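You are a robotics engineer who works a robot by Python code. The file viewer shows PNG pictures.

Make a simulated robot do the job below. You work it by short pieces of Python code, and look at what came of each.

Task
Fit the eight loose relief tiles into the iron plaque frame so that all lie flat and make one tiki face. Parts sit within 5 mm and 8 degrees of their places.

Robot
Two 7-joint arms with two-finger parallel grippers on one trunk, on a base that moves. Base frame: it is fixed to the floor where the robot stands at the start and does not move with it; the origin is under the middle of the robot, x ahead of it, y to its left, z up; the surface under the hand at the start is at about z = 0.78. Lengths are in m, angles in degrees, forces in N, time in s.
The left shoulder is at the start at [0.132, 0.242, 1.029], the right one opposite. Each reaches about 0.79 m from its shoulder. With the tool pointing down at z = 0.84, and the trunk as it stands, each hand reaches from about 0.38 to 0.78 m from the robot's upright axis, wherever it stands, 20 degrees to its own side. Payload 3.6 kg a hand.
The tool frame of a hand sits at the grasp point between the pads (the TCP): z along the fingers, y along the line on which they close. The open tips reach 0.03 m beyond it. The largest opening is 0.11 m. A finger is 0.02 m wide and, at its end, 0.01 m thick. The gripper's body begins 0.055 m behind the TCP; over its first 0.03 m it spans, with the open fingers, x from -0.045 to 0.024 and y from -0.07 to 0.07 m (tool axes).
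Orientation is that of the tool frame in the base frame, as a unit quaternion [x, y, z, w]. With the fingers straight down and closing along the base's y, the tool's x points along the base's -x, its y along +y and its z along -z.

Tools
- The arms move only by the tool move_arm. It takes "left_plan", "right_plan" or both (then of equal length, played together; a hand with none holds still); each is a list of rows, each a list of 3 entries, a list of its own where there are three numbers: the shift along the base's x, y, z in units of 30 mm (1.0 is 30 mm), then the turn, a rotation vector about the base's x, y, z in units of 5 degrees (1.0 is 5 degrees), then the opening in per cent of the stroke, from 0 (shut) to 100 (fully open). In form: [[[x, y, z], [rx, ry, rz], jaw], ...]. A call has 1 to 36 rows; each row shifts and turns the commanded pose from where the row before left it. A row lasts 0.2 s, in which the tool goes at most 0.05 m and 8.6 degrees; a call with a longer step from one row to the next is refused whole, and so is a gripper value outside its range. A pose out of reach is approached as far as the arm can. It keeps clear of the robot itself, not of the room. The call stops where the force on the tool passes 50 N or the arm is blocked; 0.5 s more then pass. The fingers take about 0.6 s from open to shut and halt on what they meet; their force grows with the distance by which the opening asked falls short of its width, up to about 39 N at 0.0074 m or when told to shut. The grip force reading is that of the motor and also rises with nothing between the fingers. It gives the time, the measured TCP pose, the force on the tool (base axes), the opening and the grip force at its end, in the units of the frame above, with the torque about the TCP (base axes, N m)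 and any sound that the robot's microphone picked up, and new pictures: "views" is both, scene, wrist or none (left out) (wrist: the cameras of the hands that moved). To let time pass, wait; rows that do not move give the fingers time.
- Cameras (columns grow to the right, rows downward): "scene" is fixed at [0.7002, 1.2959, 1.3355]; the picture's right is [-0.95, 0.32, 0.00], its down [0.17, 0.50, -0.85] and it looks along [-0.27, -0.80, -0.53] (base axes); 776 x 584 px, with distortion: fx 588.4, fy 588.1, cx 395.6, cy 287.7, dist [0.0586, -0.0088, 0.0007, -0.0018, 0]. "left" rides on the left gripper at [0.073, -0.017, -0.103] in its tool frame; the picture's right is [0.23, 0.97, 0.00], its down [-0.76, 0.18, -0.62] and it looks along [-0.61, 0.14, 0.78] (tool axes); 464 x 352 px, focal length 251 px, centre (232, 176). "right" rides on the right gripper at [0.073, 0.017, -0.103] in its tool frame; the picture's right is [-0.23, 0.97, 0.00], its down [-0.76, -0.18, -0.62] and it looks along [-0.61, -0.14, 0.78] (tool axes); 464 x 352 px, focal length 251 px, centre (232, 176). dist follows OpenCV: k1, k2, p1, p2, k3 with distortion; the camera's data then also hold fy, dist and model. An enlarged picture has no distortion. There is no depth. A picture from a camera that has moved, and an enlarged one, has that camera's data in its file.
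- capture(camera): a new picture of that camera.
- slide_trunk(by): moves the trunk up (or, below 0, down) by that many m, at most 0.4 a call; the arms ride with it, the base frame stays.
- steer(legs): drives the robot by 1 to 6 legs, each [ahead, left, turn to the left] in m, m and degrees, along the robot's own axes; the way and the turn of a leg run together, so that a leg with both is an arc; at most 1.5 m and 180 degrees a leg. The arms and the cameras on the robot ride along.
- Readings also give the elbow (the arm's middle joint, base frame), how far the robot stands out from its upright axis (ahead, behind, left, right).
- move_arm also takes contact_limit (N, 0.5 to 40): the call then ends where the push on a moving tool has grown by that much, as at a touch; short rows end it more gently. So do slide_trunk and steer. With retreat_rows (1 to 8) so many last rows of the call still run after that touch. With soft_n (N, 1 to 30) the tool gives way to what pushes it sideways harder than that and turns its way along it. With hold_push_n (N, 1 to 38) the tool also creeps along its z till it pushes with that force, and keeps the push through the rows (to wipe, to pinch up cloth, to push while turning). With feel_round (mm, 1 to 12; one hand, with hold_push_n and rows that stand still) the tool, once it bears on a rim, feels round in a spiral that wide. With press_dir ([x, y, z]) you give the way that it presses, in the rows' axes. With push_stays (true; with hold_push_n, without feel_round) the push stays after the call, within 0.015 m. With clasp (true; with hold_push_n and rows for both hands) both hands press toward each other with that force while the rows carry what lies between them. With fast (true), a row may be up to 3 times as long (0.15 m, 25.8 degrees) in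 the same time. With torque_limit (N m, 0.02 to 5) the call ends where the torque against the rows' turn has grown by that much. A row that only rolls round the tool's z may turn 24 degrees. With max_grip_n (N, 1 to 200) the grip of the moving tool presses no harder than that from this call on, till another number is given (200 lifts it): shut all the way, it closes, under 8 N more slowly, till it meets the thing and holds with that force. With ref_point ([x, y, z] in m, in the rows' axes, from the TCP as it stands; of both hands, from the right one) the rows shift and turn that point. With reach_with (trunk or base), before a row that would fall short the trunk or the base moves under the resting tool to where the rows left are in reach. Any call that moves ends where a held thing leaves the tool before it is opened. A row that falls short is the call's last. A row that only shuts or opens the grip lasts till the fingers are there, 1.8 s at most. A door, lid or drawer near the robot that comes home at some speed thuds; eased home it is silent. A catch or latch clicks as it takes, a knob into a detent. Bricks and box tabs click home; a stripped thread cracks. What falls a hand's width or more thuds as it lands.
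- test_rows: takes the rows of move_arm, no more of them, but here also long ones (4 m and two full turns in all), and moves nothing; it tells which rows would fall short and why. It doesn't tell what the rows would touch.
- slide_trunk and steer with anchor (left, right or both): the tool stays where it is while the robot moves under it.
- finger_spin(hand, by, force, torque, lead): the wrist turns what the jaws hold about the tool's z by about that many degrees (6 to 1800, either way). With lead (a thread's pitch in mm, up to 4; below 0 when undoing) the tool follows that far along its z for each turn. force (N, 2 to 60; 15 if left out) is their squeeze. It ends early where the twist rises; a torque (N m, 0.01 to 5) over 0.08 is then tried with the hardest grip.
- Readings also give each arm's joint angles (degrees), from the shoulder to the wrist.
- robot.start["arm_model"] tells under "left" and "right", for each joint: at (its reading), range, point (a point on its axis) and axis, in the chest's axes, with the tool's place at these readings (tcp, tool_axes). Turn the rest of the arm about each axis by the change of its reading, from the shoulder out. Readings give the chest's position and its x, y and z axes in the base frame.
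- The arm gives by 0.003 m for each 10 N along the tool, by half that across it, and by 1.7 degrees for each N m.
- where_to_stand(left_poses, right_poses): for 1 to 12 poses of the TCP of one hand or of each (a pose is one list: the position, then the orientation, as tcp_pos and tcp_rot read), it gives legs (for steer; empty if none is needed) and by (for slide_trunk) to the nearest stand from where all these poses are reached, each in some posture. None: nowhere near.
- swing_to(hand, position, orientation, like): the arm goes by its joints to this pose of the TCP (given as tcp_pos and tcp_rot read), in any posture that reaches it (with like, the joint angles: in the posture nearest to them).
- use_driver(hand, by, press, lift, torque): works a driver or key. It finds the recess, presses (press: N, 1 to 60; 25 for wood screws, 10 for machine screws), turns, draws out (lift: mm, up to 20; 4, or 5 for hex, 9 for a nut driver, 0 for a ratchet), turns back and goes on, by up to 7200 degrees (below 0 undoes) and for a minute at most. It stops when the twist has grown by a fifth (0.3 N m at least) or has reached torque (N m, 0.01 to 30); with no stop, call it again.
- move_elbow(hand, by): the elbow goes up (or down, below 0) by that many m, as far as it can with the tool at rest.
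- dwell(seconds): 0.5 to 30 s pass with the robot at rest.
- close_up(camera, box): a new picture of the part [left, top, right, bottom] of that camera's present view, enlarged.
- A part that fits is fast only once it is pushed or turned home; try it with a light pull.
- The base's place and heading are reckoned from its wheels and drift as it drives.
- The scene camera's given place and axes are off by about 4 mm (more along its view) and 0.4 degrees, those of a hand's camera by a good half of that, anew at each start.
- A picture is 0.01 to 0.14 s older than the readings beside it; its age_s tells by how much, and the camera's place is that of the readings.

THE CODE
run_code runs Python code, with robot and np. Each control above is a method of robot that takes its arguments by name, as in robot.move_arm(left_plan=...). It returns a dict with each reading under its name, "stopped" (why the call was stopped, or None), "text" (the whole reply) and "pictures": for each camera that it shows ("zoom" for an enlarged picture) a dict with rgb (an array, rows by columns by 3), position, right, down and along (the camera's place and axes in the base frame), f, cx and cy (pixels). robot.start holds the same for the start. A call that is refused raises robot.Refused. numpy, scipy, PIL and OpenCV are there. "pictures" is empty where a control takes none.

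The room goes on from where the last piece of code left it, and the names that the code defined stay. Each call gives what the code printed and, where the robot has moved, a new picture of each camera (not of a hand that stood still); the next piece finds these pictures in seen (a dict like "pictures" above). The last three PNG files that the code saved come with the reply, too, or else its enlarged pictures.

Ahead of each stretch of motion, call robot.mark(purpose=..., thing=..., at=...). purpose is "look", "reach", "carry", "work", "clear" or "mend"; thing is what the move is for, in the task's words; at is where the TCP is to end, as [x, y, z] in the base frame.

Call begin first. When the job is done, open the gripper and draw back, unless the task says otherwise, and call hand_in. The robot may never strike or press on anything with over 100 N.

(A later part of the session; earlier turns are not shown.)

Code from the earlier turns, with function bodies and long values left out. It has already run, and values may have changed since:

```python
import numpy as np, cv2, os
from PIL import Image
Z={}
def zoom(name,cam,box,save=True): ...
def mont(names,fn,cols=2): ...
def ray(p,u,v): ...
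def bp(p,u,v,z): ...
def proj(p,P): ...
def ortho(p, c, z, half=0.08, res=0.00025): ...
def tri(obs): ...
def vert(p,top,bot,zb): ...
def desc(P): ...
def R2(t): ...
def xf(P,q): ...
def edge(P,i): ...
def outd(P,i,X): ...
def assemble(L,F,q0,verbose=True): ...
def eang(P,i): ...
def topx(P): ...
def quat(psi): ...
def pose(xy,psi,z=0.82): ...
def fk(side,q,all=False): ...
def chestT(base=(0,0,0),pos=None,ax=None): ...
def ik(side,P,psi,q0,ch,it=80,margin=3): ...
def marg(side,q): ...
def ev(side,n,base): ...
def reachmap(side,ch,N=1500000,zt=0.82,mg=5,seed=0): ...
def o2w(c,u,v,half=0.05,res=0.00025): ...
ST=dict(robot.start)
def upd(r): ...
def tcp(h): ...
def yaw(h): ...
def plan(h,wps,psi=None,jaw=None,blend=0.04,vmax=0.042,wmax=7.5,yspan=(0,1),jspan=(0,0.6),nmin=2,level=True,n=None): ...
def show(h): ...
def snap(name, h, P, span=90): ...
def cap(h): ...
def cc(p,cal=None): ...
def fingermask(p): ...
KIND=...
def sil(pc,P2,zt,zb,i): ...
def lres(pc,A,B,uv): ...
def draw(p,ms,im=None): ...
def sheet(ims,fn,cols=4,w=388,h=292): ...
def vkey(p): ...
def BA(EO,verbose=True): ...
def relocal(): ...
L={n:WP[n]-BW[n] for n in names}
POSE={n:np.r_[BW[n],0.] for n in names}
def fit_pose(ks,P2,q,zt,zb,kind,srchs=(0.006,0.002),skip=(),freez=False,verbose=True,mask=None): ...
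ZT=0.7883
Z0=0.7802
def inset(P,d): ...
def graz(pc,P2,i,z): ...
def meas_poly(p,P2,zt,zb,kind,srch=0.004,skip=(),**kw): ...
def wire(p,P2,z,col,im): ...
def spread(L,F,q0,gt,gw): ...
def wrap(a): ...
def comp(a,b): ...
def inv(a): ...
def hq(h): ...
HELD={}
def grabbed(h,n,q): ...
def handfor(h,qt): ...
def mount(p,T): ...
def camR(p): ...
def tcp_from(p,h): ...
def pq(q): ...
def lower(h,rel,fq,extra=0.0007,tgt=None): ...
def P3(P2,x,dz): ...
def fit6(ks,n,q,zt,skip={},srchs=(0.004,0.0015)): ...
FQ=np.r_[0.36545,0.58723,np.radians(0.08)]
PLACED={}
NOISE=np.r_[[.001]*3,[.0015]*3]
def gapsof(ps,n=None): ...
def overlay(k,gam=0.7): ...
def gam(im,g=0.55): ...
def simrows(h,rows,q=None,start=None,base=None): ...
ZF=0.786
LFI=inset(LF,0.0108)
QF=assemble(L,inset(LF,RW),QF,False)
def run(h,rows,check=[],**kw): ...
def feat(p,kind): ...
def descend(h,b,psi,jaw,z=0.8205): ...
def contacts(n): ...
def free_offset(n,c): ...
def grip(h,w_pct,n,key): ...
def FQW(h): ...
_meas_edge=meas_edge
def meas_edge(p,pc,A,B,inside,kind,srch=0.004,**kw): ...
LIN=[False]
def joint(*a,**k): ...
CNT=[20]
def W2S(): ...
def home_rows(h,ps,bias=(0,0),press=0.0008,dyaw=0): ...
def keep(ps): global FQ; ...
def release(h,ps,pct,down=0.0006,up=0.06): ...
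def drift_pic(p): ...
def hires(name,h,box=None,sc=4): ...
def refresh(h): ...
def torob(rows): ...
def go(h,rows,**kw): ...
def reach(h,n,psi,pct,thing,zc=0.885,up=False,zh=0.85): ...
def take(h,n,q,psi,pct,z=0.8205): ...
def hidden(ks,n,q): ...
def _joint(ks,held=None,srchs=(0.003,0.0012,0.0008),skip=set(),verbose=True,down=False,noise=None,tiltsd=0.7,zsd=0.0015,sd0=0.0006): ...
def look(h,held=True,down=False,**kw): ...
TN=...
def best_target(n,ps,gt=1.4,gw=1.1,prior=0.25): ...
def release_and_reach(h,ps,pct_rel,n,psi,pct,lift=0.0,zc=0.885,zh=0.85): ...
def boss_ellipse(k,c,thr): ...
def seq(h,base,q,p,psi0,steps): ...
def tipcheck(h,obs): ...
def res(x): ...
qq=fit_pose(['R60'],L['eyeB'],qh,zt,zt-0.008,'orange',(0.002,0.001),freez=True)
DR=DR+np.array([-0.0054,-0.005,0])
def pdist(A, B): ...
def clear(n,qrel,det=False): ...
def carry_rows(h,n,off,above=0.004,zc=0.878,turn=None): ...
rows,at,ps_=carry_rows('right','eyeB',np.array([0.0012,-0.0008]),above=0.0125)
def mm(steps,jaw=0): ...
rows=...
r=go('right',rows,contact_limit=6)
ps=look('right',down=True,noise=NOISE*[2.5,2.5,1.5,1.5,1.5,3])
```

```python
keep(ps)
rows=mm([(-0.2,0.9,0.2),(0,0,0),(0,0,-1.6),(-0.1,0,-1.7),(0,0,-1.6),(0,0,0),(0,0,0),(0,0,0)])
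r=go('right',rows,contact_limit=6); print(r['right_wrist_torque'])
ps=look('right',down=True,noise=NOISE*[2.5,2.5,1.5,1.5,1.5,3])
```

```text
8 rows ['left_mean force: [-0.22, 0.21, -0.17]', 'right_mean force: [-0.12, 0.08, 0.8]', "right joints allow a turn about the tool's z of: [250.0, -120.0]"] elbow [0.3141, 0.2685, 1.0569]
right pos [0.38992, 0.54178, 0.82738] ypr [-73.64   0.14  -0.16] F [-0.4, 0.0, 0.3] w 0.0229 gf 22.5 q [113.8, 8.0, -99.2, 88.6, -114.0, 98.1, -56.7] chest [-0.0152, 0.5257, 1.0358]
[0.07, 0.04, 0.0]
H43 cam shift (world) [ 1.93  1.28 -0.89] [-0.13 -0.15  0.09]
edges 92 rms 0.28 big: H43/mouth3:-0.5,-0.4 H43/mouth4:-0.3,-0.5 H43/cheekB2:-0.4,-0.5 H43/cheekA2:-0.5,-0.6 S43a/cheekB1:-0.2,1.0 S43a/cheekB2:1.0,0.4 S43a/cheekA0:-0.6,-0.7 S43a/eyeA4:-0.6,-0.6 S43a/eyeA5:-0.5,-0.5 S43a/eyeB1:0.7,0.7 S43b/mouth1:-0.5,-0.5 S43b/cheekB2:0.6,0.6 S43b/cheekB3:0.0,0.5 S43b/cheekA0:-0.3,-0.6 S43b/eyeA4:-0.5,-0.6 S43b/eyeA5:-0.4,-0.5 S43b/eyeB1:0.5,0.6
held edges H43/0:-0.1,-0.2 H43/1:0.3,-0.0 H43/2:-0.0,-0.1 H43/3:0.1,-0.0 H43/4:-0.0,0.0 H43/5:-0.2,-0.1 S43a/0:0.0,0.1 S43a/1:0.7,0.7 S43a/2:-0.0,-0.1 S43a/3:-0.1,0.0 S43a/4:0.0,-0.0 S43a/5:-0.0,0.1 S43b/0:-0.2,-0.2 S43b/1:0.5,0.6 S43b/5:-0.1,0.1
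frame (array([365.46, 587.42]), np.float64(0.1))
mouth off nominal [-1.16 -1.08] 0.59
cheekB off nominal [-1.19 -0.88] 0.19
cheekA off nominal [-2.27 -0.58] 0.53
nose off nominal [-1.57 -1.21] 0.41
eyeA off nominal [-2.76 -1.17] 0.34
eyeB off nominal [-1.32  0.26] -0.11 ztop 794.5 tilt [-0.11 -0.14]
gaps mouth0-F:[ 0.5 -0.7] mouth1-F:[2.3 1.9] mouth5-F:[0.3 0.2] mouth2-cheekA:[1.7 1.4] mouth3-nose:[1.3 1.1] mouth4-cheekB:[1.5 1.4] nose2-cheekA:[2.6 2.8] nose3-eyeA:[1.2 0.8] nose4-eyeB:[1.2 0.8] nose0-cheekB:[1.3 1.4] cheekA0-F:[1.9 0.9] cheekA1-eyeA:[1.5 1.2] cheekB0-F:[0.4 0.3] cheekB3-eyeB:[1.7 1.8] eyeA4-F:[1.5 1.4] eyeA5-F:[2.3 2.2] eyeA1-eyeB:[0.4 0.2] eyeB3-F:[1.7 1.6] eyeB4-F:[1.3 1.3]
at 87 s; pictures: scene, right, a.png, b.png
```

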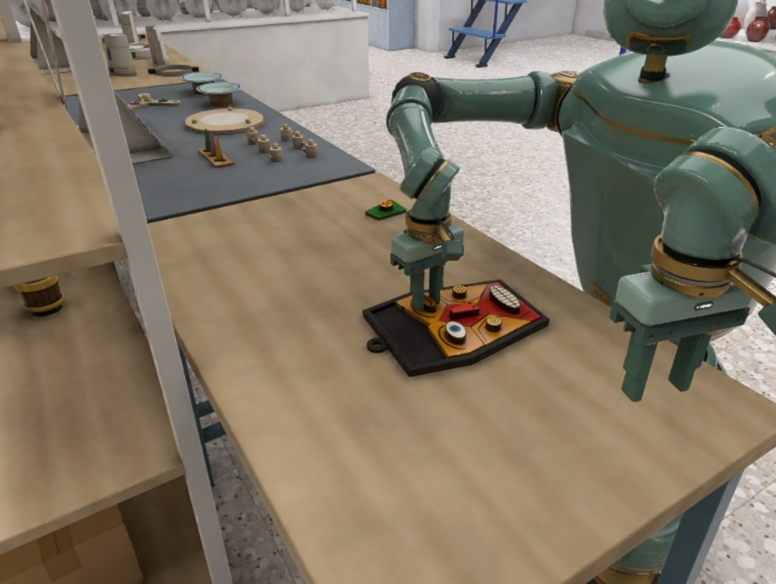

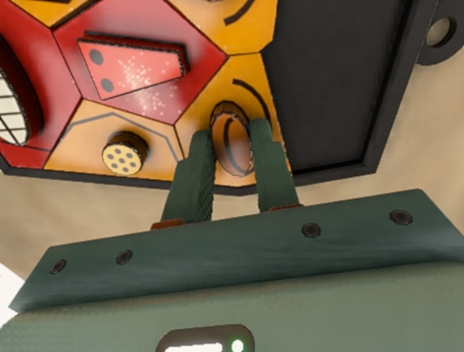

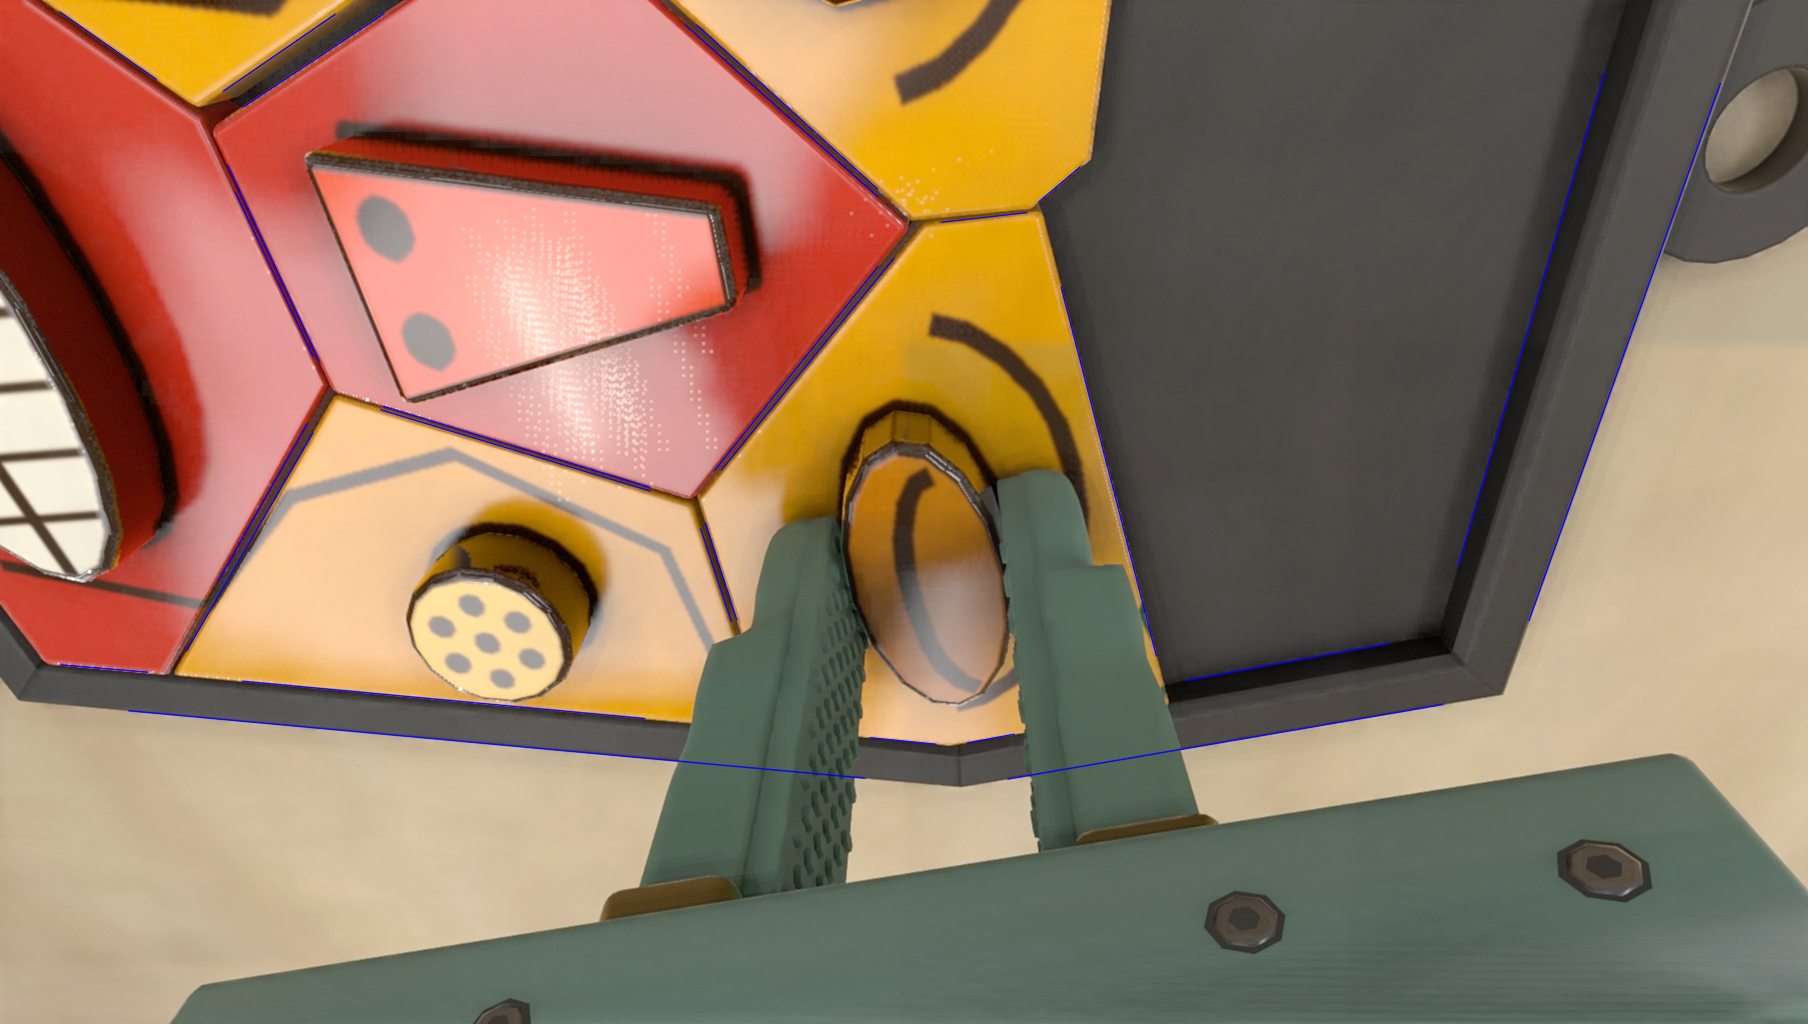

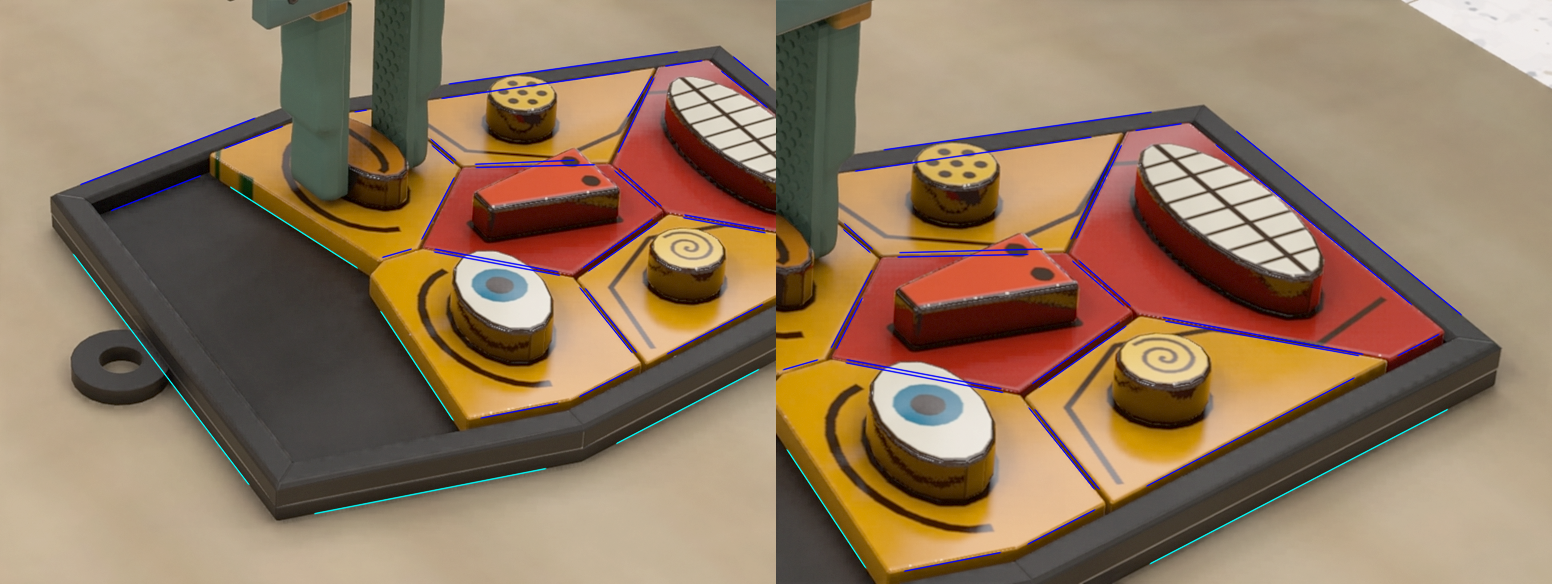

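```python
DR=DR+np.array([0.0012,0.001,0]); refresh('right')
q=release_and_reach('right',ps,35,'gA',-56,44)
```

```text
1 rows ['left_mean force: [0.04, -0.2, 0.0]', 'right_mean force: [-0.06, -0.05, 0.19]', "right joints allow a turn about the tool's z of: [250.0, -120.0]"] elbow [0.3153, 0.2696, 1.0535]
right pos [0.39092, 0.54239, 0.82815] ypr [-73.58  -0.08   0.19] F [-0.4, -0.3, -0.1] w 0.038 gf 0.1 q [113.9, 8.0, -99.3, 89.1, -114.3, 98.0, -56.1] chest [-0.0151, 0.5257, 1.0358]
every row is in reach (array([ 128.,   78., -116.,  118., -120.,   99., -116.]), np.float64(0.2), array([ 0.091, -0.017,  1.048]), np.float64(1.048))
14 rows ["right joints allow a turn about the tool's z of: [290.0, -50.0]"] elbow [0.0927, -0.016, 1.0567]
right pos [0.33176, 0.14034, 0.84946] ypr [-55.99   0.06  -0.11] F [0.0, 1.2, 0.1] w 0.0481 gf 0.0 q [130.6, 77.7, -113.4, 117.9, -119.5, 104.8, -117.9] chest [-0.0152, 0.5255, 1.0358]
fit [335.   137.08] 0.38 dz 0.00 [(3, 106, [0.01, -0.01]), (4, 23, [-0.04, 0.04])]
expected (array([331.72, 139.66]), np.float64(0.0))
at 91 s; pictures: scene, right, a.png
```

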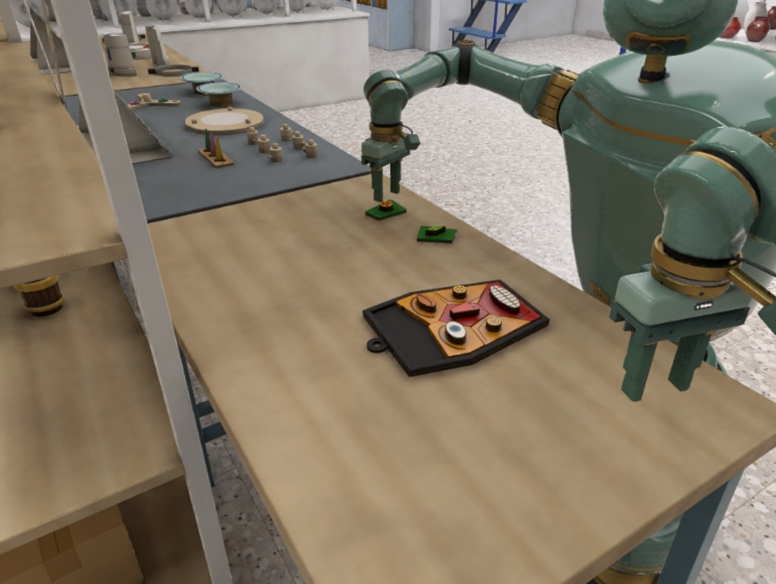

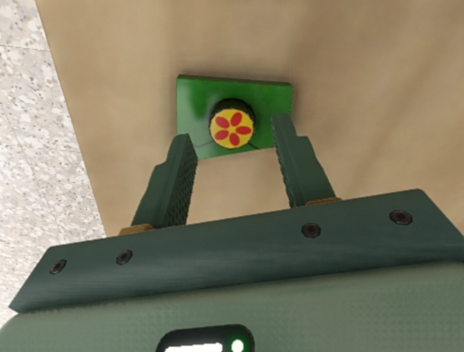

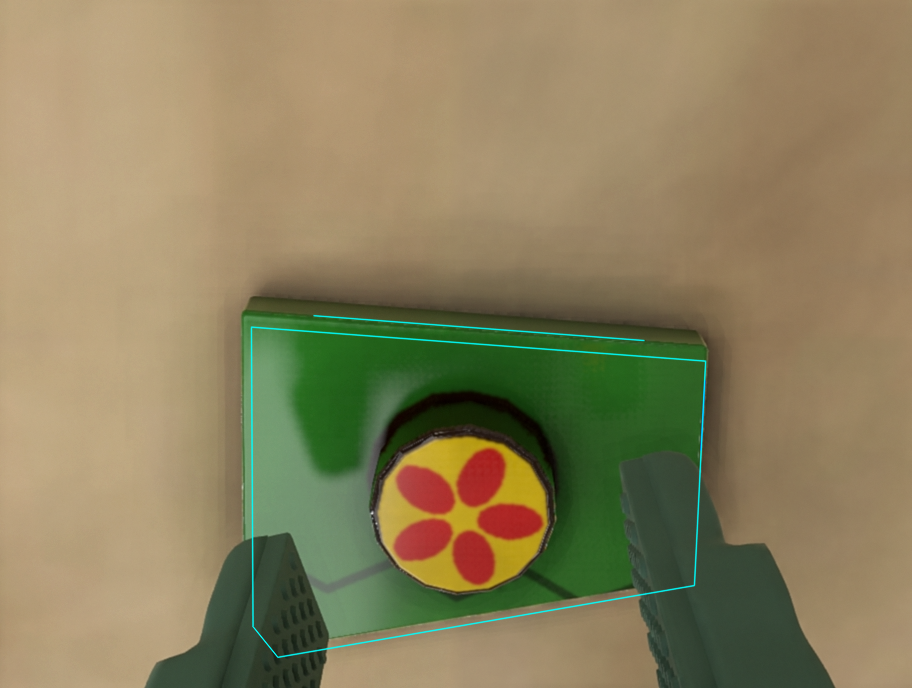

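```python
ACT=['right']
_fmcol=fingermask
def box3(x,y,z): return np.array([[a,b_,c] for a in x for b_ in y for c in z])
def fingermask(p):
    if '_gm' in p: return p['_gm']
    if 'geo' not in p: return _fmcol(p)
    T,w,h=p['geo']; pc=cc(p); m=np.zeros(p['rgb'].shape[:2],np.uint8); B=[]
    for s in(-1,1):
        B+=[box3((-.0102,.0102),(s*(w/2-.0005),s*(w/2+.011)),(0.0,.030)),box3((-.0115,.0115),(s*(w/2-.0005),s*(w/2+.0155)),(-.058,.009))]
    scene=p.get('hand','scene')=='scene'
    if scene: B+=[box3((-.047,.026),(-.072,.072),(-.12,-.05)),box3((-.05,.05),(-.05,.05),(-.25,-.1)),box3((.045,.11),(-.04,.04),(-.14,-.08))]
    else: B+=[box3((-.045,.026),(-.072,.072),(-.085,-.053))]
    for b_ in B: cv2.fillConvexPoly(m,cv2.convexHull(proj(pc,T[0]+T[1].apply(b_)).round().astype(np.int32)),1)
    p['_gm']=cv2.dilate(m,np.ones((19,19) if scene else (13,13),np.uint8)); return p['_gm']
def geo(p): h=ACT[0]; p['geo']=(tcp(h),ST[h+'_grip_width'],h); return p
_h2=hires; _z2=zoom
def hires(*a,**k): return geo(_h2(*a,**k))
def zoom(*a,**k): return geo(_z2(*a,**k))
_mp=meas_poly
def meas_poly(p,P2,zt,zb,kind,srch=0.004,skip=(),**kw):
    if kind!='green' or p.get('hand','scene')=='scene': return _mp(p,P2,zt,zb,kind,srch,skip,**kw)
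    pc=cc(p); out=[]
    for i in range(len(P2)):
        a,b_=edge(P2,i); m=meas_edge(p,pc,np.r_[a,zt],np.r_[b_,zt],np.r_[P2.mean(0),zt],'green2',srch,**kw)
        if m is not None and i not in skip: out.append((i,False,m[0],m[1]))
    return out
_feat=feat
def feat(p,kind):
    if kind=='green2' and '_fgreen2' not in p:
        im=cv2.GaussianBlur(p['rgb'].astype(np.float32),(0,0),0.7); p['_fgreen2']=(im[...,1]-im[...,0])/70
    return _feat(p,kind)
k=reach.k; geo(Z[k]); print(bp(cc(Z[k]),463,513,0.802))
q=fit_pose([k],L['gA'],np.r_[bp(cc(Z[k]),463,513,0.802)[:2],0],ZT,Z0,'green',(0.002,0.001))
im=wire(Z[k],xf(L['gA'],q),ZT,(0,255,255),draw(Z[k],[m for _,m in fit_pose.M])); im[fingermask(Z[k])>0]//=2
Image.fromarray(im).save('a.png'); desc(L['gA'])
```

```text
[0.33302147 0.13840184 0.802     ]
fit [333.01 139.06] 0.38 dz 0.00 [(0, 87, [-0.66, -0.53]), (2, 58, [-0.3, -0.21]), (3, 106, [-0.07, -0.07]), (4, 28, [-0.63, -0.58])]
    [47.5 -4.1] int 96.1  edge 84.0 dir -147.7
    [-23.4 -49. ] int 106.8  edge 8.5 dir 139.1
    [-29.9 -43.4] int 144.2  edge 58.9 dir 103.4
    [-43.5  13.9] int 93.0  edge 74.8 dir 16.4
    [28.3 35. ] int 99.9  edge 43.6 dir -63.8
at 91 s; pictures: a.png
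```

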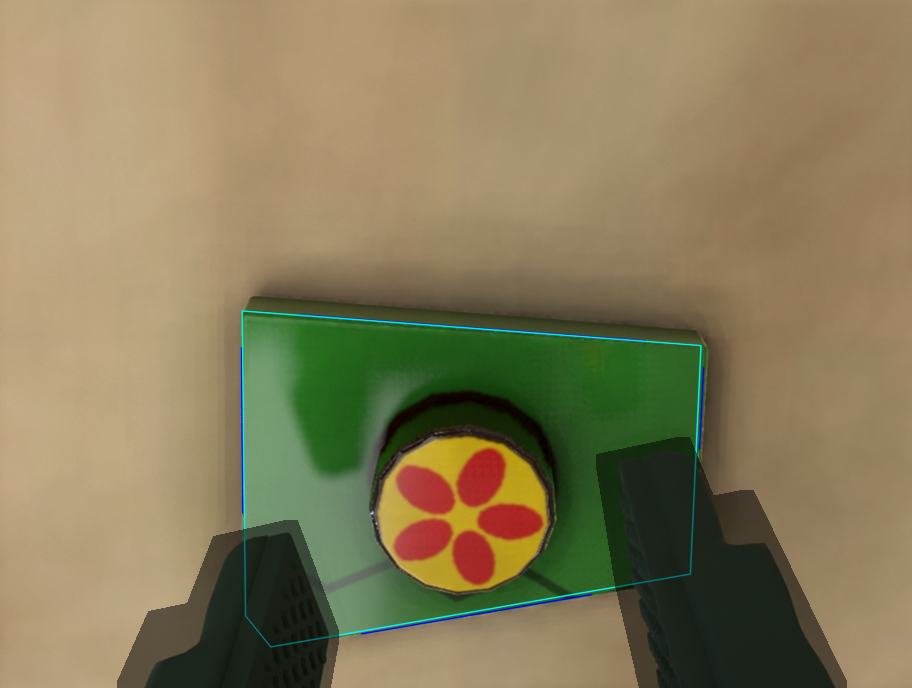

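```python
def take(h,n,q,psi,pct,z=0.8205):
    r=go(h,descend(h,q[:2],psi,pct,z),contact_limit=10)
    if r['stopped']: raise RuntimeError('stopped')
    CNT[0]+=1; k='P%d'%CNT[0]; hires(k,h,[116,0,340,250])
    q2=fit_pose([k],L[n],q,ZT,Z0,KIND[n],(0.003,0.001)); e=np.linalg.norm(q2[:2]-hq(h)[:2]); cnt=sum(m[3] for _,m in fit_pose.M); print('centre error',round(e*1000,1),cnt)
    Image.fromarray(wire(Z[k],xf(L[n],q2),ZT,(0,255,255),draw(Z[k],[m for _,m in fit_pose.M]))).save('b.png'); take.k=k
    if e>0.003 or cnt<90: raise RuntimeError('not centred')
    POSE[n]=q2; CNT[0]+=1
    return grip(h,0,n,'P%d'%CNT[0])
PK={'gA':[k]}
q=take('right','gA',np.r_[0.3327,0.1388,q[2]],None,44,z=0.8232); PK['gA']+=[take.k,'P%d'%CNT[0]]
qq=fit_pose(['P%d'%CNT[0]],L['gA'],q,ZT,Z0,'green',(0.0012,),freez=True)
Image.fromarray(snap('t','scene',[q[0],q[1],0.80],100)['rgb']).save('c.png')
```

```text
descend [  1.   -1.5 -26.3] 0
4 rows ["right joints allow a turn about the tool's z of: [290.0, -60.0]"] elbow [0.0941, -0.0136, 1.0478]
right pos [0.33197, 0.138, 0.82215] ypr [-55.9    0.07  -0.11] F [-0.4, -0.4, -0.8] w 0.0481 gf 0.2 q [126.8, 77.9, -114.2, 117.6, -120.1, 99.9, -115.9] chest [-0.0152, 0.5255, 1.0358]
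fit [333.61 139.75] 0.48 dz 0.00 [(0, 84, [-0.37, -0.08]), (2, 41, [-0.58, -0.55]), (3, 106, [-0.05, -0.08]), (4, 21, [-0.17, -0.08])]
centre error 2.4 252
1 rows ['left_mean force: [0.01, -0.08, -0.02]', 'right_mean force: [0.07, -0.01, 0.49]', "right joints allow a turn about the tool's z of: [290.0, -60.0]"] elbow [0.0941, -0.0136, 1.0478]
right pos [0.33211, 0.13784, 0.82199] ypr [-55.89   0.13  -0.18] F [0.8, -0.6, 0.2] w 0.0309 gf 22.2 q [126.8, 77.8, -114.1, 117.5, -120.0, 99.9, -116.0] chest [-0.0153, 0.5256, 1.0358]
fit [333.45 139.13] 0.56 dz 0.00 [(0, 50, [-0.37, -0.13]), (2, 57, [-0.28, -0.17]), (3, 106, [-0.1, -0.06]), (4, 59, [-0.46, -0.1])]
rel [-0.2  1.9] 56.4 dz 0.03369
fit [333.32 139.52] 0.34 dz 0.95 [(0, 50, [-0.09, 0.07]), (2, 57, [-0.0, 0.01]), (3, 106, [0.08, -0.1]), (4, 59, [-0.08, 0.11])]
at 94 s; pictures: scene, right, b.png, a.png, c.png
```

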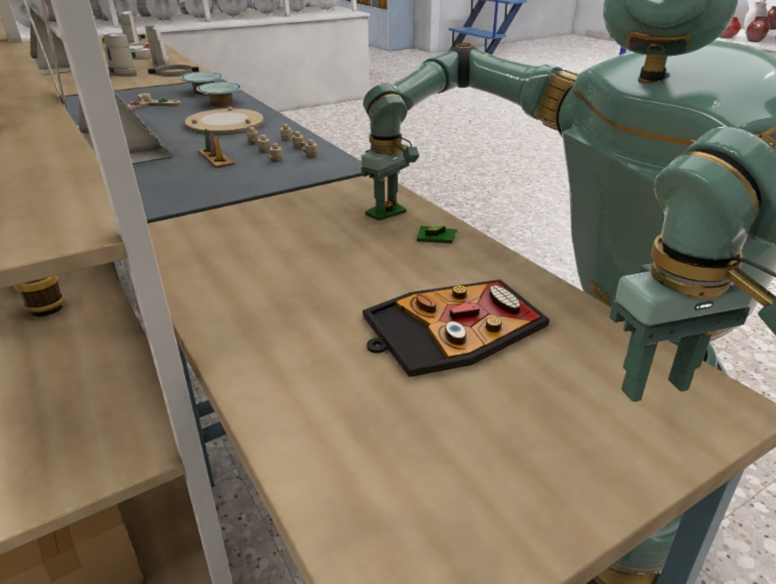

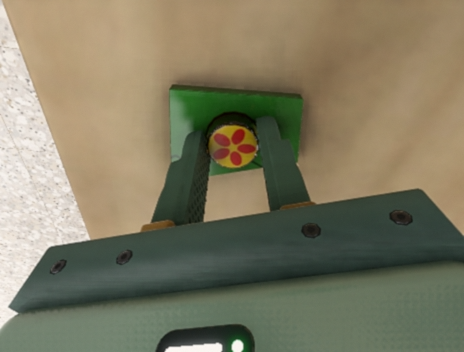

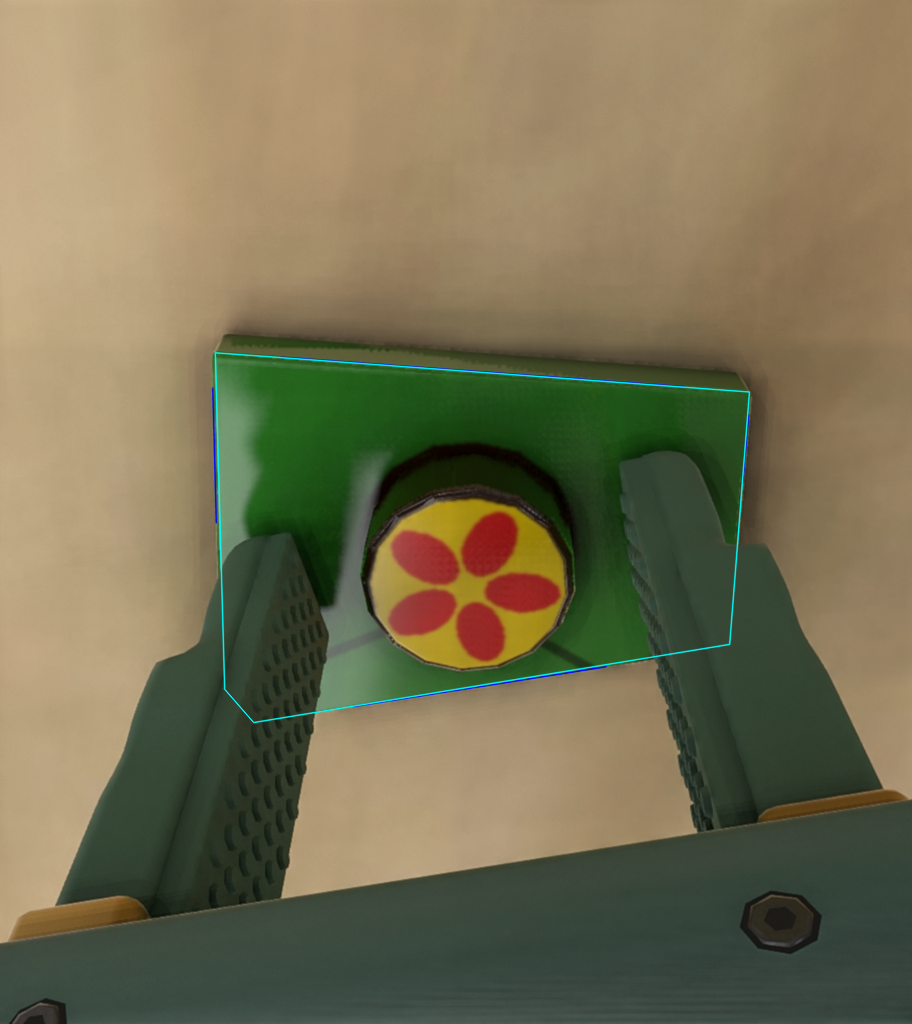

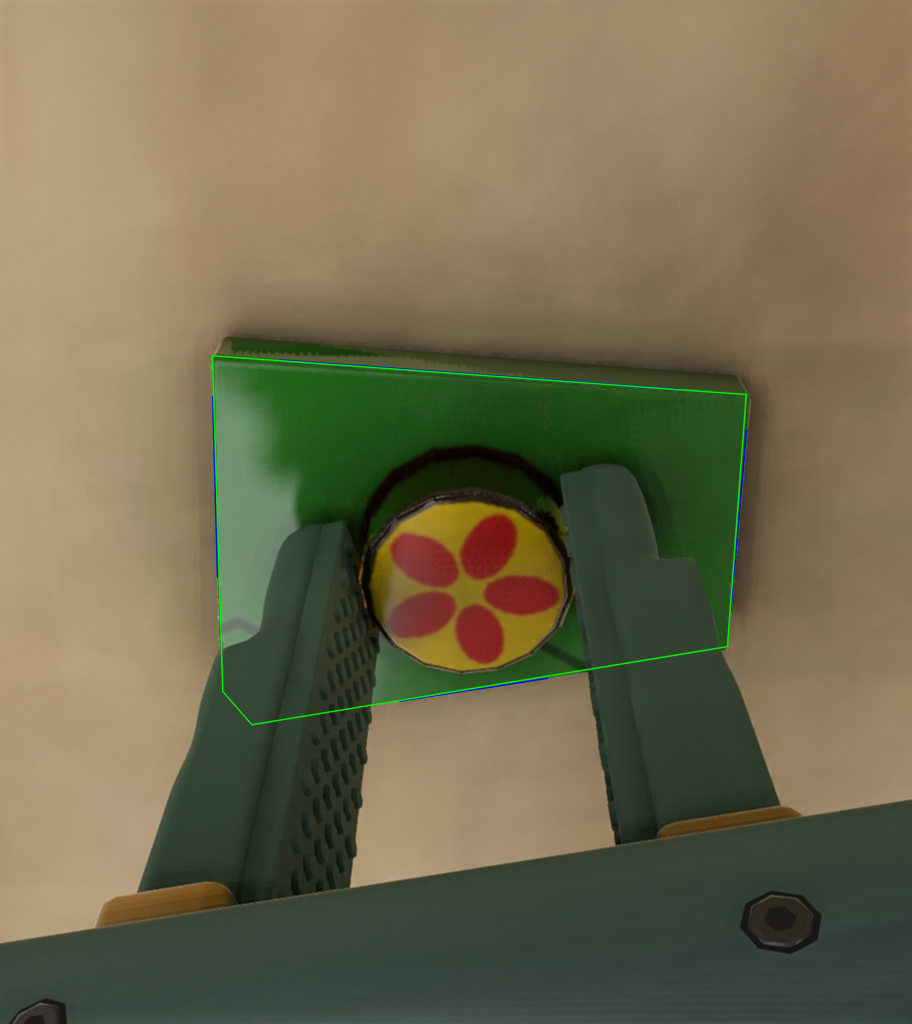

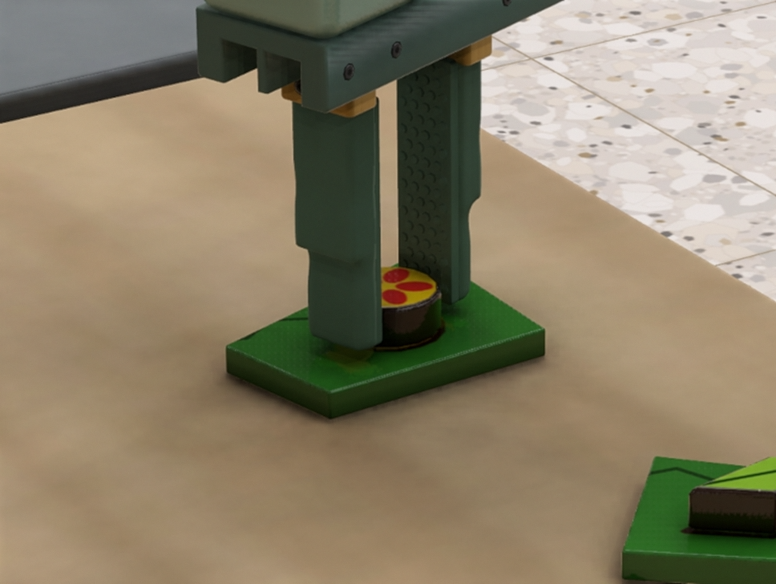

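```python
HELD['right']['rel']=comp(inv(hq('right')),qq); HELD['right']['dz']=0.0327
def roomy(n,rng=8):
    out=[]
    for dy in np.arange(-3,rng,0.5):
        best=max(((clear(n,QF[n]+[dx/1000,dy/1000,np.radians(a)]),dx,a) for dx in np.arange(-4,3,0.25) for a in(0,)),key=lambda t:t[0])
        print(dy,best[1],round(best[0]*1000,2),{k:float(v) for k,v in clear(n,QF[n]+[best[1]/1000,dy/1000,0],True).items()})
roomy('gA',5)
```

```text
-3.0 -2.25 -1.41 {'F0': -1.4, 'F5': 3.2, 'eyeA': 2.4, 'eyeB': -1.4}
-2.5 -2.0 -0.99 {'F0': -1.0, 'F5': 2.9, 'eyeA': 2.2, 'eyeB': -1.0}
-2.0 -1.75 -0.56 {'F0': -0.6, 'F5': 2.6, 'eyeA': 2.0, 'eyeB': -0.6}
-1.5 -1.5 -0.14 {'F0': -0.1, 'F5': 2.3, 'eyeA': 1.8, 'eyeB': -0.1}
-1.0 -1.25 0.27 {'F0': 0.3, 'F5': 2.0, 'eyeA': 1.6, 'eyeB': 0.3}
-0.5 -1.0 0.67 {'F0': 0.7, 'F5': 1.7, 'eyeA': 1.4, 'eyeB': 0.7}
0.0 -0.75 1.08 {'F0': 1.1, 'F5': 1.4, 'eyeA': 1.2, 'eyeB': 1.1}
0.5 -0.5 0.98 {'F0': 1.5, 'F5': 1.1, 'eyeA': 1.0, 'eyeB': 1.5}
1.0 -0.25 0.75 {'F0': 1.9, 'F5': 0.8, 'eyeA': 0.8, 'eyeB': 2.0}
1.5 0.0 0.44 {'F0': 2.3, 'F5': 0.4, 'eyeA': 0.6, 'eyeB': 2.4}
2.0 0.0 0.2 {'F0': 2.8, 'F5': 0.4, 'eyeA': 0.2, 'eyeB': 2.6}
2.5 0.25 -0.0 {'F0': 3.2, 'F5': 0.1, 'eyeA': -0.0, 'eyeB': 3.0}
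3.0 0.5 -0.23 {'F0': 3.6, 'F5': -0.2, 'eyeA': -0.2, 'eyeB': 3.4}
3.5 0.75 -0.54 {'F0': 4.0, 'F5': -0.5, 'eyeA': -0.4, 'eyeB': 3.9}
4.0 0.75 -0.78 {'F0': 4.5, 'F5': -0.6, 'eyeA': -0.8, 'eyeB': 4.0}
4.5 1.0 -0.99 {'F0': 4.9, 'F5': -0.9, 'eyeA': -1.0, 'eyeB': 4.5}
at 94 s; pictures: none, as the robot has not moved
```

```python
def meas_edge(p,pc,A,B,inside,kind,srch=0.004,**kw):
    if LIN[0] and kind in('red','orange'): kind+='L'
    if LIN[0] and kind=='green': kind='green2'
    return _meas_edge(p,pc,A,B,inside,kind,srch,**kw)
rows,at,ps_=carry_rows('right','gA',np.array([-0.001,0.0003]),above=0.0125,turn=-100)
robot.mark(purpose='carry',thing=TN['gA'],at=[float(v) for v in comp(FQ,QF['gA'])[:2]]+[0.827])
r=run('right',rows,check=[[[0,0,-0.45],[0,0,0],0]]); print(at,ps_)
ps=look('right',noise=NOISE*[2.5,2.5,1.5,1.5,1.5,3])
```

```text
every row is in reach (array([ 109.,    1.,  -94.,   70., -121.,  105.,   11.]), np.float64(0.0), array([0.316, 0.305, 1.031]), np.float64(1.031))
19 rows ["right joints allow a turn about the tool's z of: [180.0, -180.0]"] elbow [0.316, 0.3158, 1.0419]
right pos [0.45053, 0.56374, 0.84043] ypr [-1.5602e+02  1.0000e-02 -1.5000e-01] F [-0.8, -0.2, -1.6] w 0.0309 gf 22.5 q [110.9, 0.3, -94.0, 67.7, -119.2, 105.6, 9.8] chest [-0.0149, 0.5257, 1.0355]
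[0.4481909725082705, 0.5622322104880204, 0.8392] -155.78233773394695
H47 cam shift (world) [ 0.53  0.46 -1.04] [-0.06 -0.14  0.17]
edges 83 rms 0.24 big: H47/cheekA1:0.5,0.5 H47/gA4:-0.5,-0.1 S47a/cheekB2:0.9,0.2 S47a/cheekA0:-0.6,-0.7 S47a/nose3:0.3,0.5 S47a/eyeB1:0.6,0.6 S47b/mouth1:-0.5,-0.5 S47b/cheekB2:0.7,0.5 S47b/cheekA0:-0.3,-0.6 S47b/nose3:0.3,0.5 S47b/eyeB1:0.5,0.5
held edges H47/0:-0.1,-0.1 H47/2:-0.1,-0.1 H47/3:0.0,0.0 H47/4:-0.5,-0.1 S47a/0:-0.1,0.0 S47a/2:-0.3,-0.0 S47a/3:-0.1,-0.2 S47a/4:0.0,0.2
frame (array([365.47, 587.43]), np.float64(0.16))
mouth off nominal [-1.22 -1.04] 0.53
cheekB off nominal [-1.65 -0.98] 0.0
cheekA off nominal [-2.24 -0.49] 0.48
nose off nominal [-1.59 -1.04] 0.55
eyeA off nominal [-2.74 -0.83] 0.28
eyeB off nominal [-1.78 -0.42] -0.59
gA off nominal [1.34 2.63] -0.22 ztop 806.2 tilt [-0.86  0.47]
gaps mouth0-F:[ 0.4 -0.7] mouth1-F:[2.2 1.9] mouth5-F:[0.4 0.2] mouth2-cheekA:[1.7 1.5] mouth3-nose:[1.3 1.2] mouth4-cheekB:[1.3 1.1] nose2-cheekA:[2.6 2.6] nose3-eyeA:[1.4 0.9] nose4-eyeB:[1.8 0.8] nose0-cheekB:[1.9 1.6] cheekA0-F:[1.7 0.8] cheekA1-eyeA:[1.5 1.2] cheekB0-F:[0.1 0.3] cheekB3-eyeB:[1.6 1.5] eyeA4-F:[1.2 1.1] eyeA5-F:[2.  1.9] eyeA0-gA:[1.7 1.3] eyeA1-eyeB:[1.5 1.1] eyeB2-gA:[5.3 6.1] eyeB3-F:[0.9 1.1] eyeB4-F:[0.6 0.8] gA3-F:[-0.8 -0.2] gA4-F:[3.5 3.5]
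at 98 s; pictures: scene, right, a.png, b.png
```

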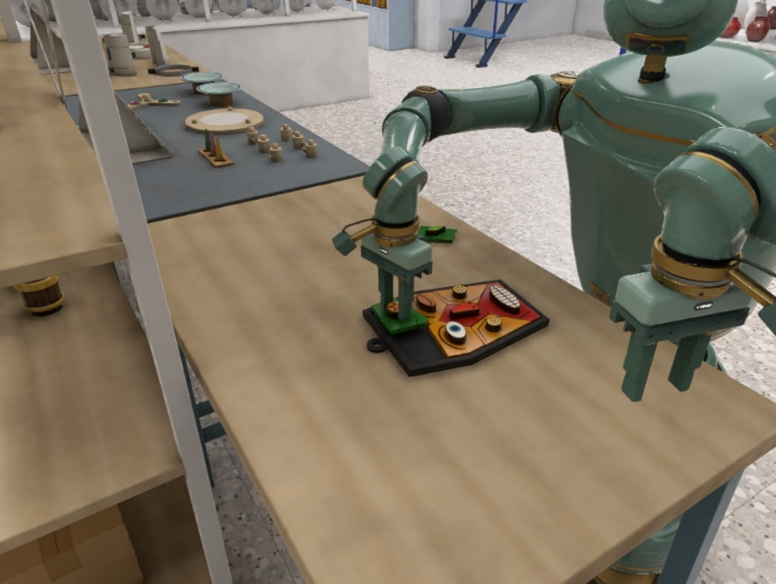

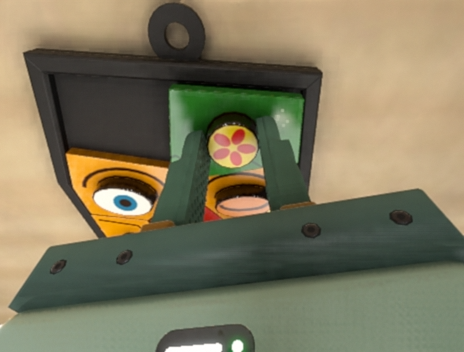

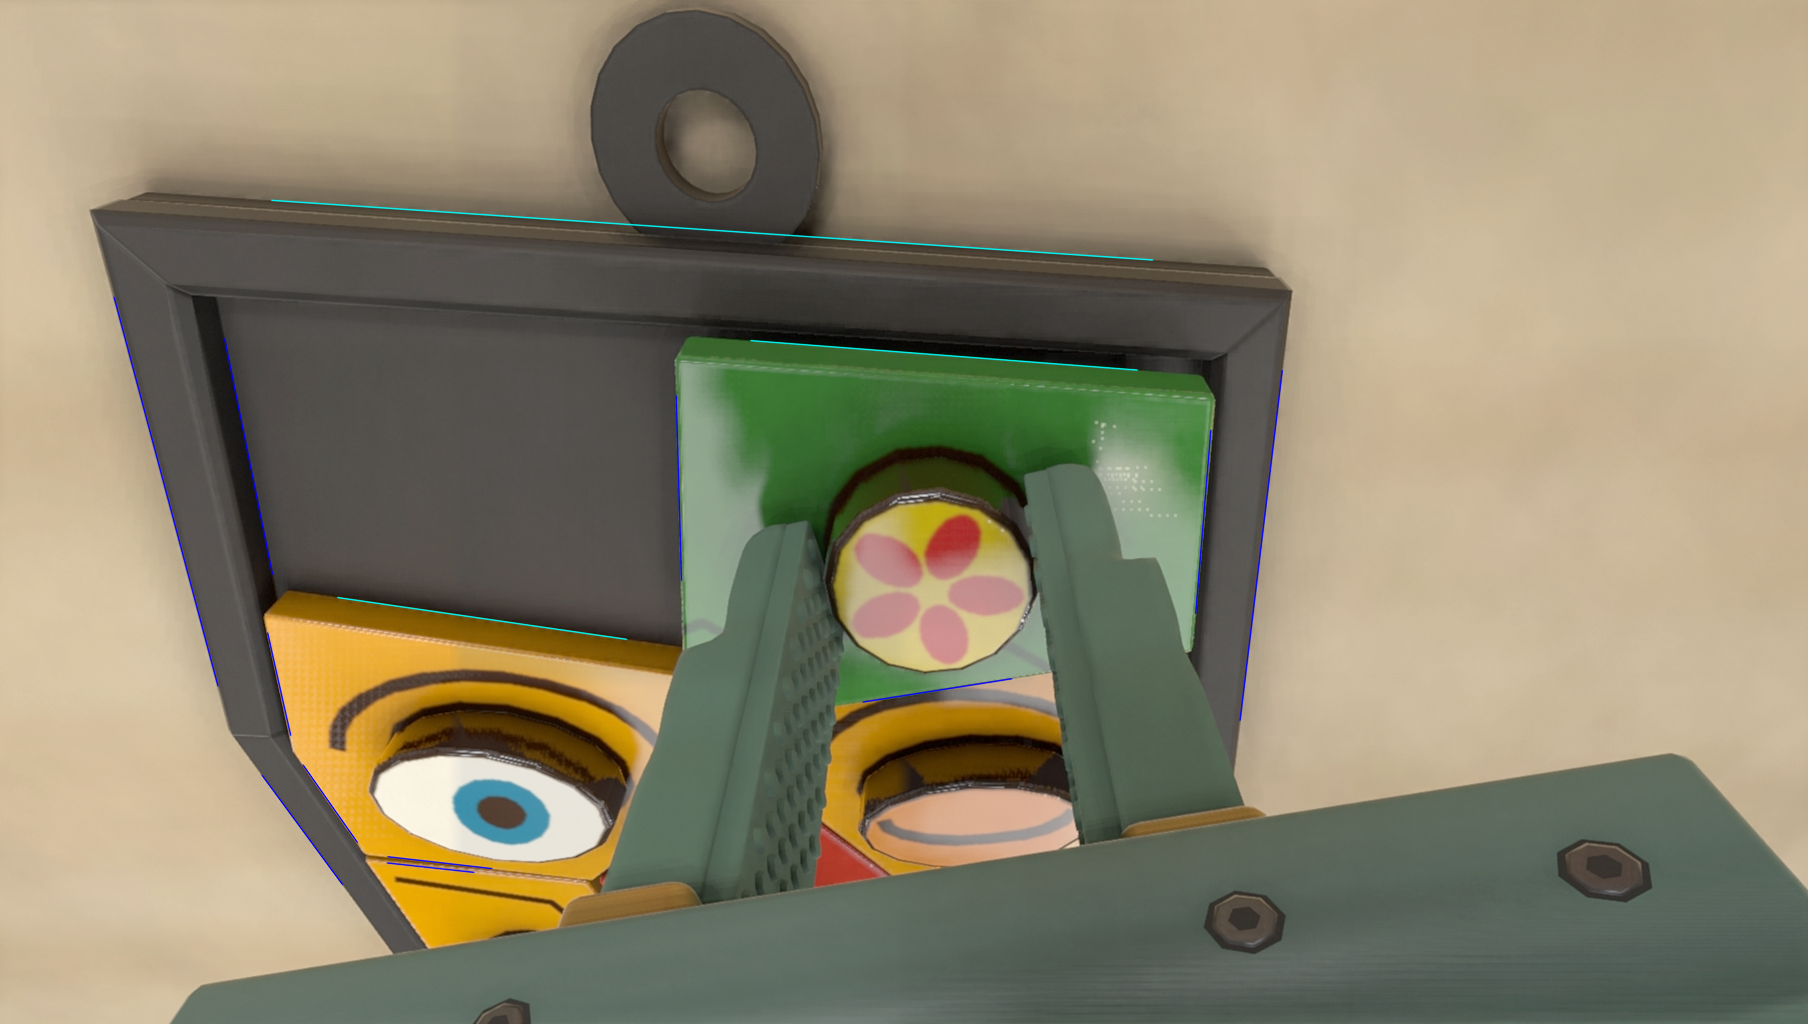

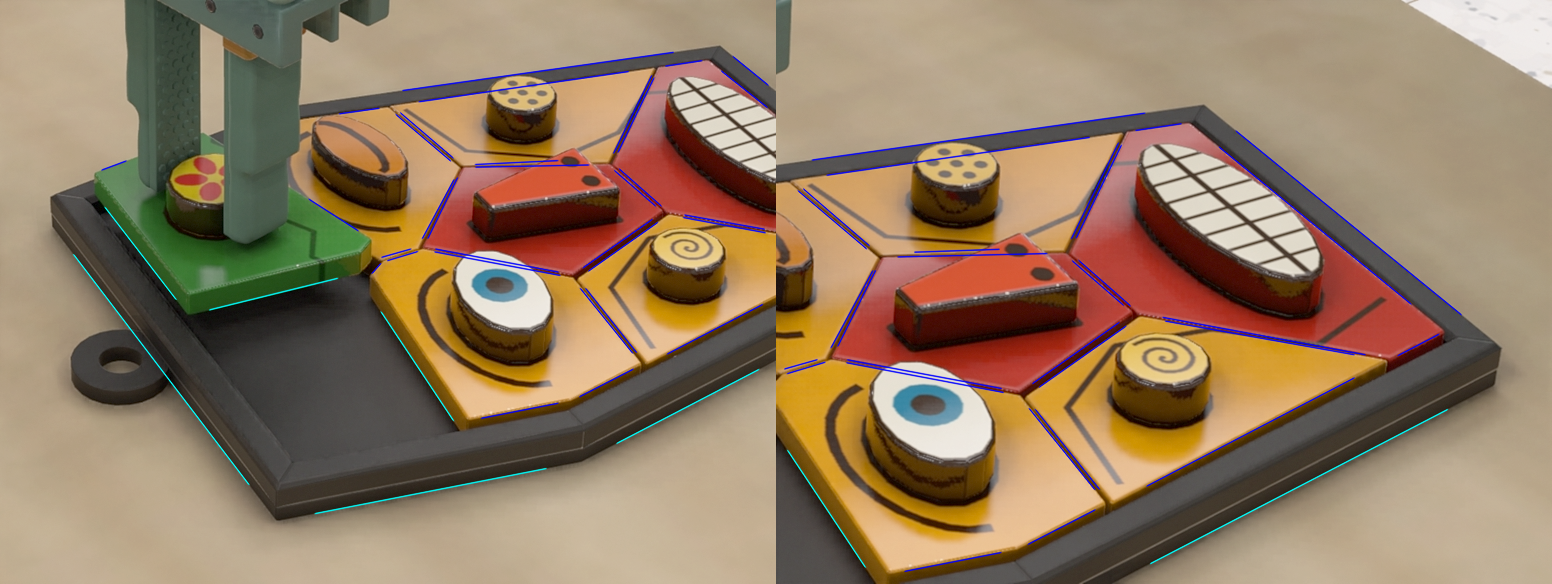

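```python
keep(ps)
ps=look('right')
roomy('gA',3)
print(DR, W2S())
```

```text
H48 cam shift (world) [ 0.51  0.6  -0.99] [-0.03 -0.09  0.08]
edges 83 rms 0.24 big: H48/cheekA1:0.5,0.5 S48a/cheekB2:0.9,0.2 S48a/cheekA0:-0.6,-0.7 S48a/nose3:0.4,0.5 S48a/eyeB1:0.6,0.6 S48b/mouth1:-0.5,-0.5 S48b/cheekB2:0.6,0.5 S48b/cheekA0:-0.3,-0.6 S48b/nose3:0.3,0.5 S48b/eyeB1:0.5,0.5
held edges H48/0:-0.1,-0.1 H48/2:-0.1,-0.1 H48/3:0.0,-0.0 H48/4:-0.4,-0.1 S48a/0:-0.1,0.0 S48a/2:-0.3,-0.0 S48a/3:-0.1,-0.1 S48a/4:0.0,0.2
frame (array([365.47, 587.45]), np.float64(0.19))
mouth off nominal [-1.23 -0.99] 0.49
cheekB off nominal [-1.77 -0.99] -0.04
cheekA off nominal [-2.22 -0.48] 0.45
nose off nominal [-1.59 -1.04] 0.54
eyeA off nominal [-2.72 -0.86] 0.29
eyeB off nominal [-1.79 -0.58] -0.72
gA off nominal [1.4  2.63] -0.18 ztop 806.3 tilt [-0.85  0.43]
gaps mouth0-F:[ 0.3 -0.7] mouth1-F:[2.2 1.8] mouth5-F:[0.4 0.3] mouth2-cheekA:[1.7 1.5] mouth3-nose:[1.3 1.2] mouth4-cheekB:[1.2 1. ] nose2-cheekA:[2.6 2.6] nose3-eyeA:[1.4 0.9] nose4-eyeB:[1.9 0.8] nose0-cheekB:[1.9 1.6] cheekA0-F:[1.7 0.8] cheekA1-eyeA:[1.4 1.2] cheekB0-F:[0.1 0.4] cheekB3-eyeB:[1.7 1.5] eyeA4-F:[1.2 1.1] eyeA5-F:[2.  1.9] eyeA0-gA:[1.7 1.3] eyeA1-eyeB:[1.6 1.3] eyeB2-gA:[5.3 6.4] eyeB3-F:[0.7 1. ] eyeB4-F:[0.4 0.7] gA3-F:[-0.8 -0.3] gA4-F:[3.5 3.5]
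-3.0 -2.5 -1.3 {'F0': -1.3, 'F5': 3.5, 'eyeA': 2.5, 'eyeB': -1.3}
-2.5 -2.25 -0.89 {'F0': -0.9, 'F5': 3.2, 'eyeA': 2.3, 'eyeB': -0.9}
-2.0 -2.0 -0.48 {'F0': -0.5, 'F5': 2.8, 'eyeA': 2.1, 'eyeB': -0.4}
-1.5 -1.75 -0.07 {'F0': -0.1, 'F5': 2.5, 'eyeA': 1.9, 'eyeB': -0.0}
-1.0 -1.5 0.34 {'F0': 0.3, 'F5': 2.2, 'eyeA': 1.7, 'eyeB': 0.4}
-0.5 -1.25 0.75 {'F0': 0.7, 'F5': 1.9, 'eyeA': 1.5, 'eyeB': 0.8}
0.0 -1.0 1.15 {'F0': 1.2, 'F5': 1.6, 'eyeA': 1.3, 'eyeB': 1.2}
0.5 -0.75 1.07 {'F0': 1.6, 'F5': 1.3, 'eyeA': 1.1, 'eyeB': 1.7}
1.0 -0.5 0.87 {'F0': 2.0, 'F5': 1.0, 'eyeA': 0.9, 'eyeB': 2.1}
1.5 -0.25 0.66 {'F0': 2.4, 'F5': 0.7, 'eyeA': 0.7, 'eyeB': 2.5}
2.0 0.0 0.38 {'F0': 2.8, 'F5': 0.4, 'eyeA': 0.5, 'eyeB': 2.9}
2.5 0.0 0.09 {'F0': 3.3, 'F5': 0.3, 'eyeA': 0.1, 'eyeB': 3.1}
[-0.003  -0.0034  0.    ] [0. 0. 0.]
at 98 s; pictures: a.png, b.png
```

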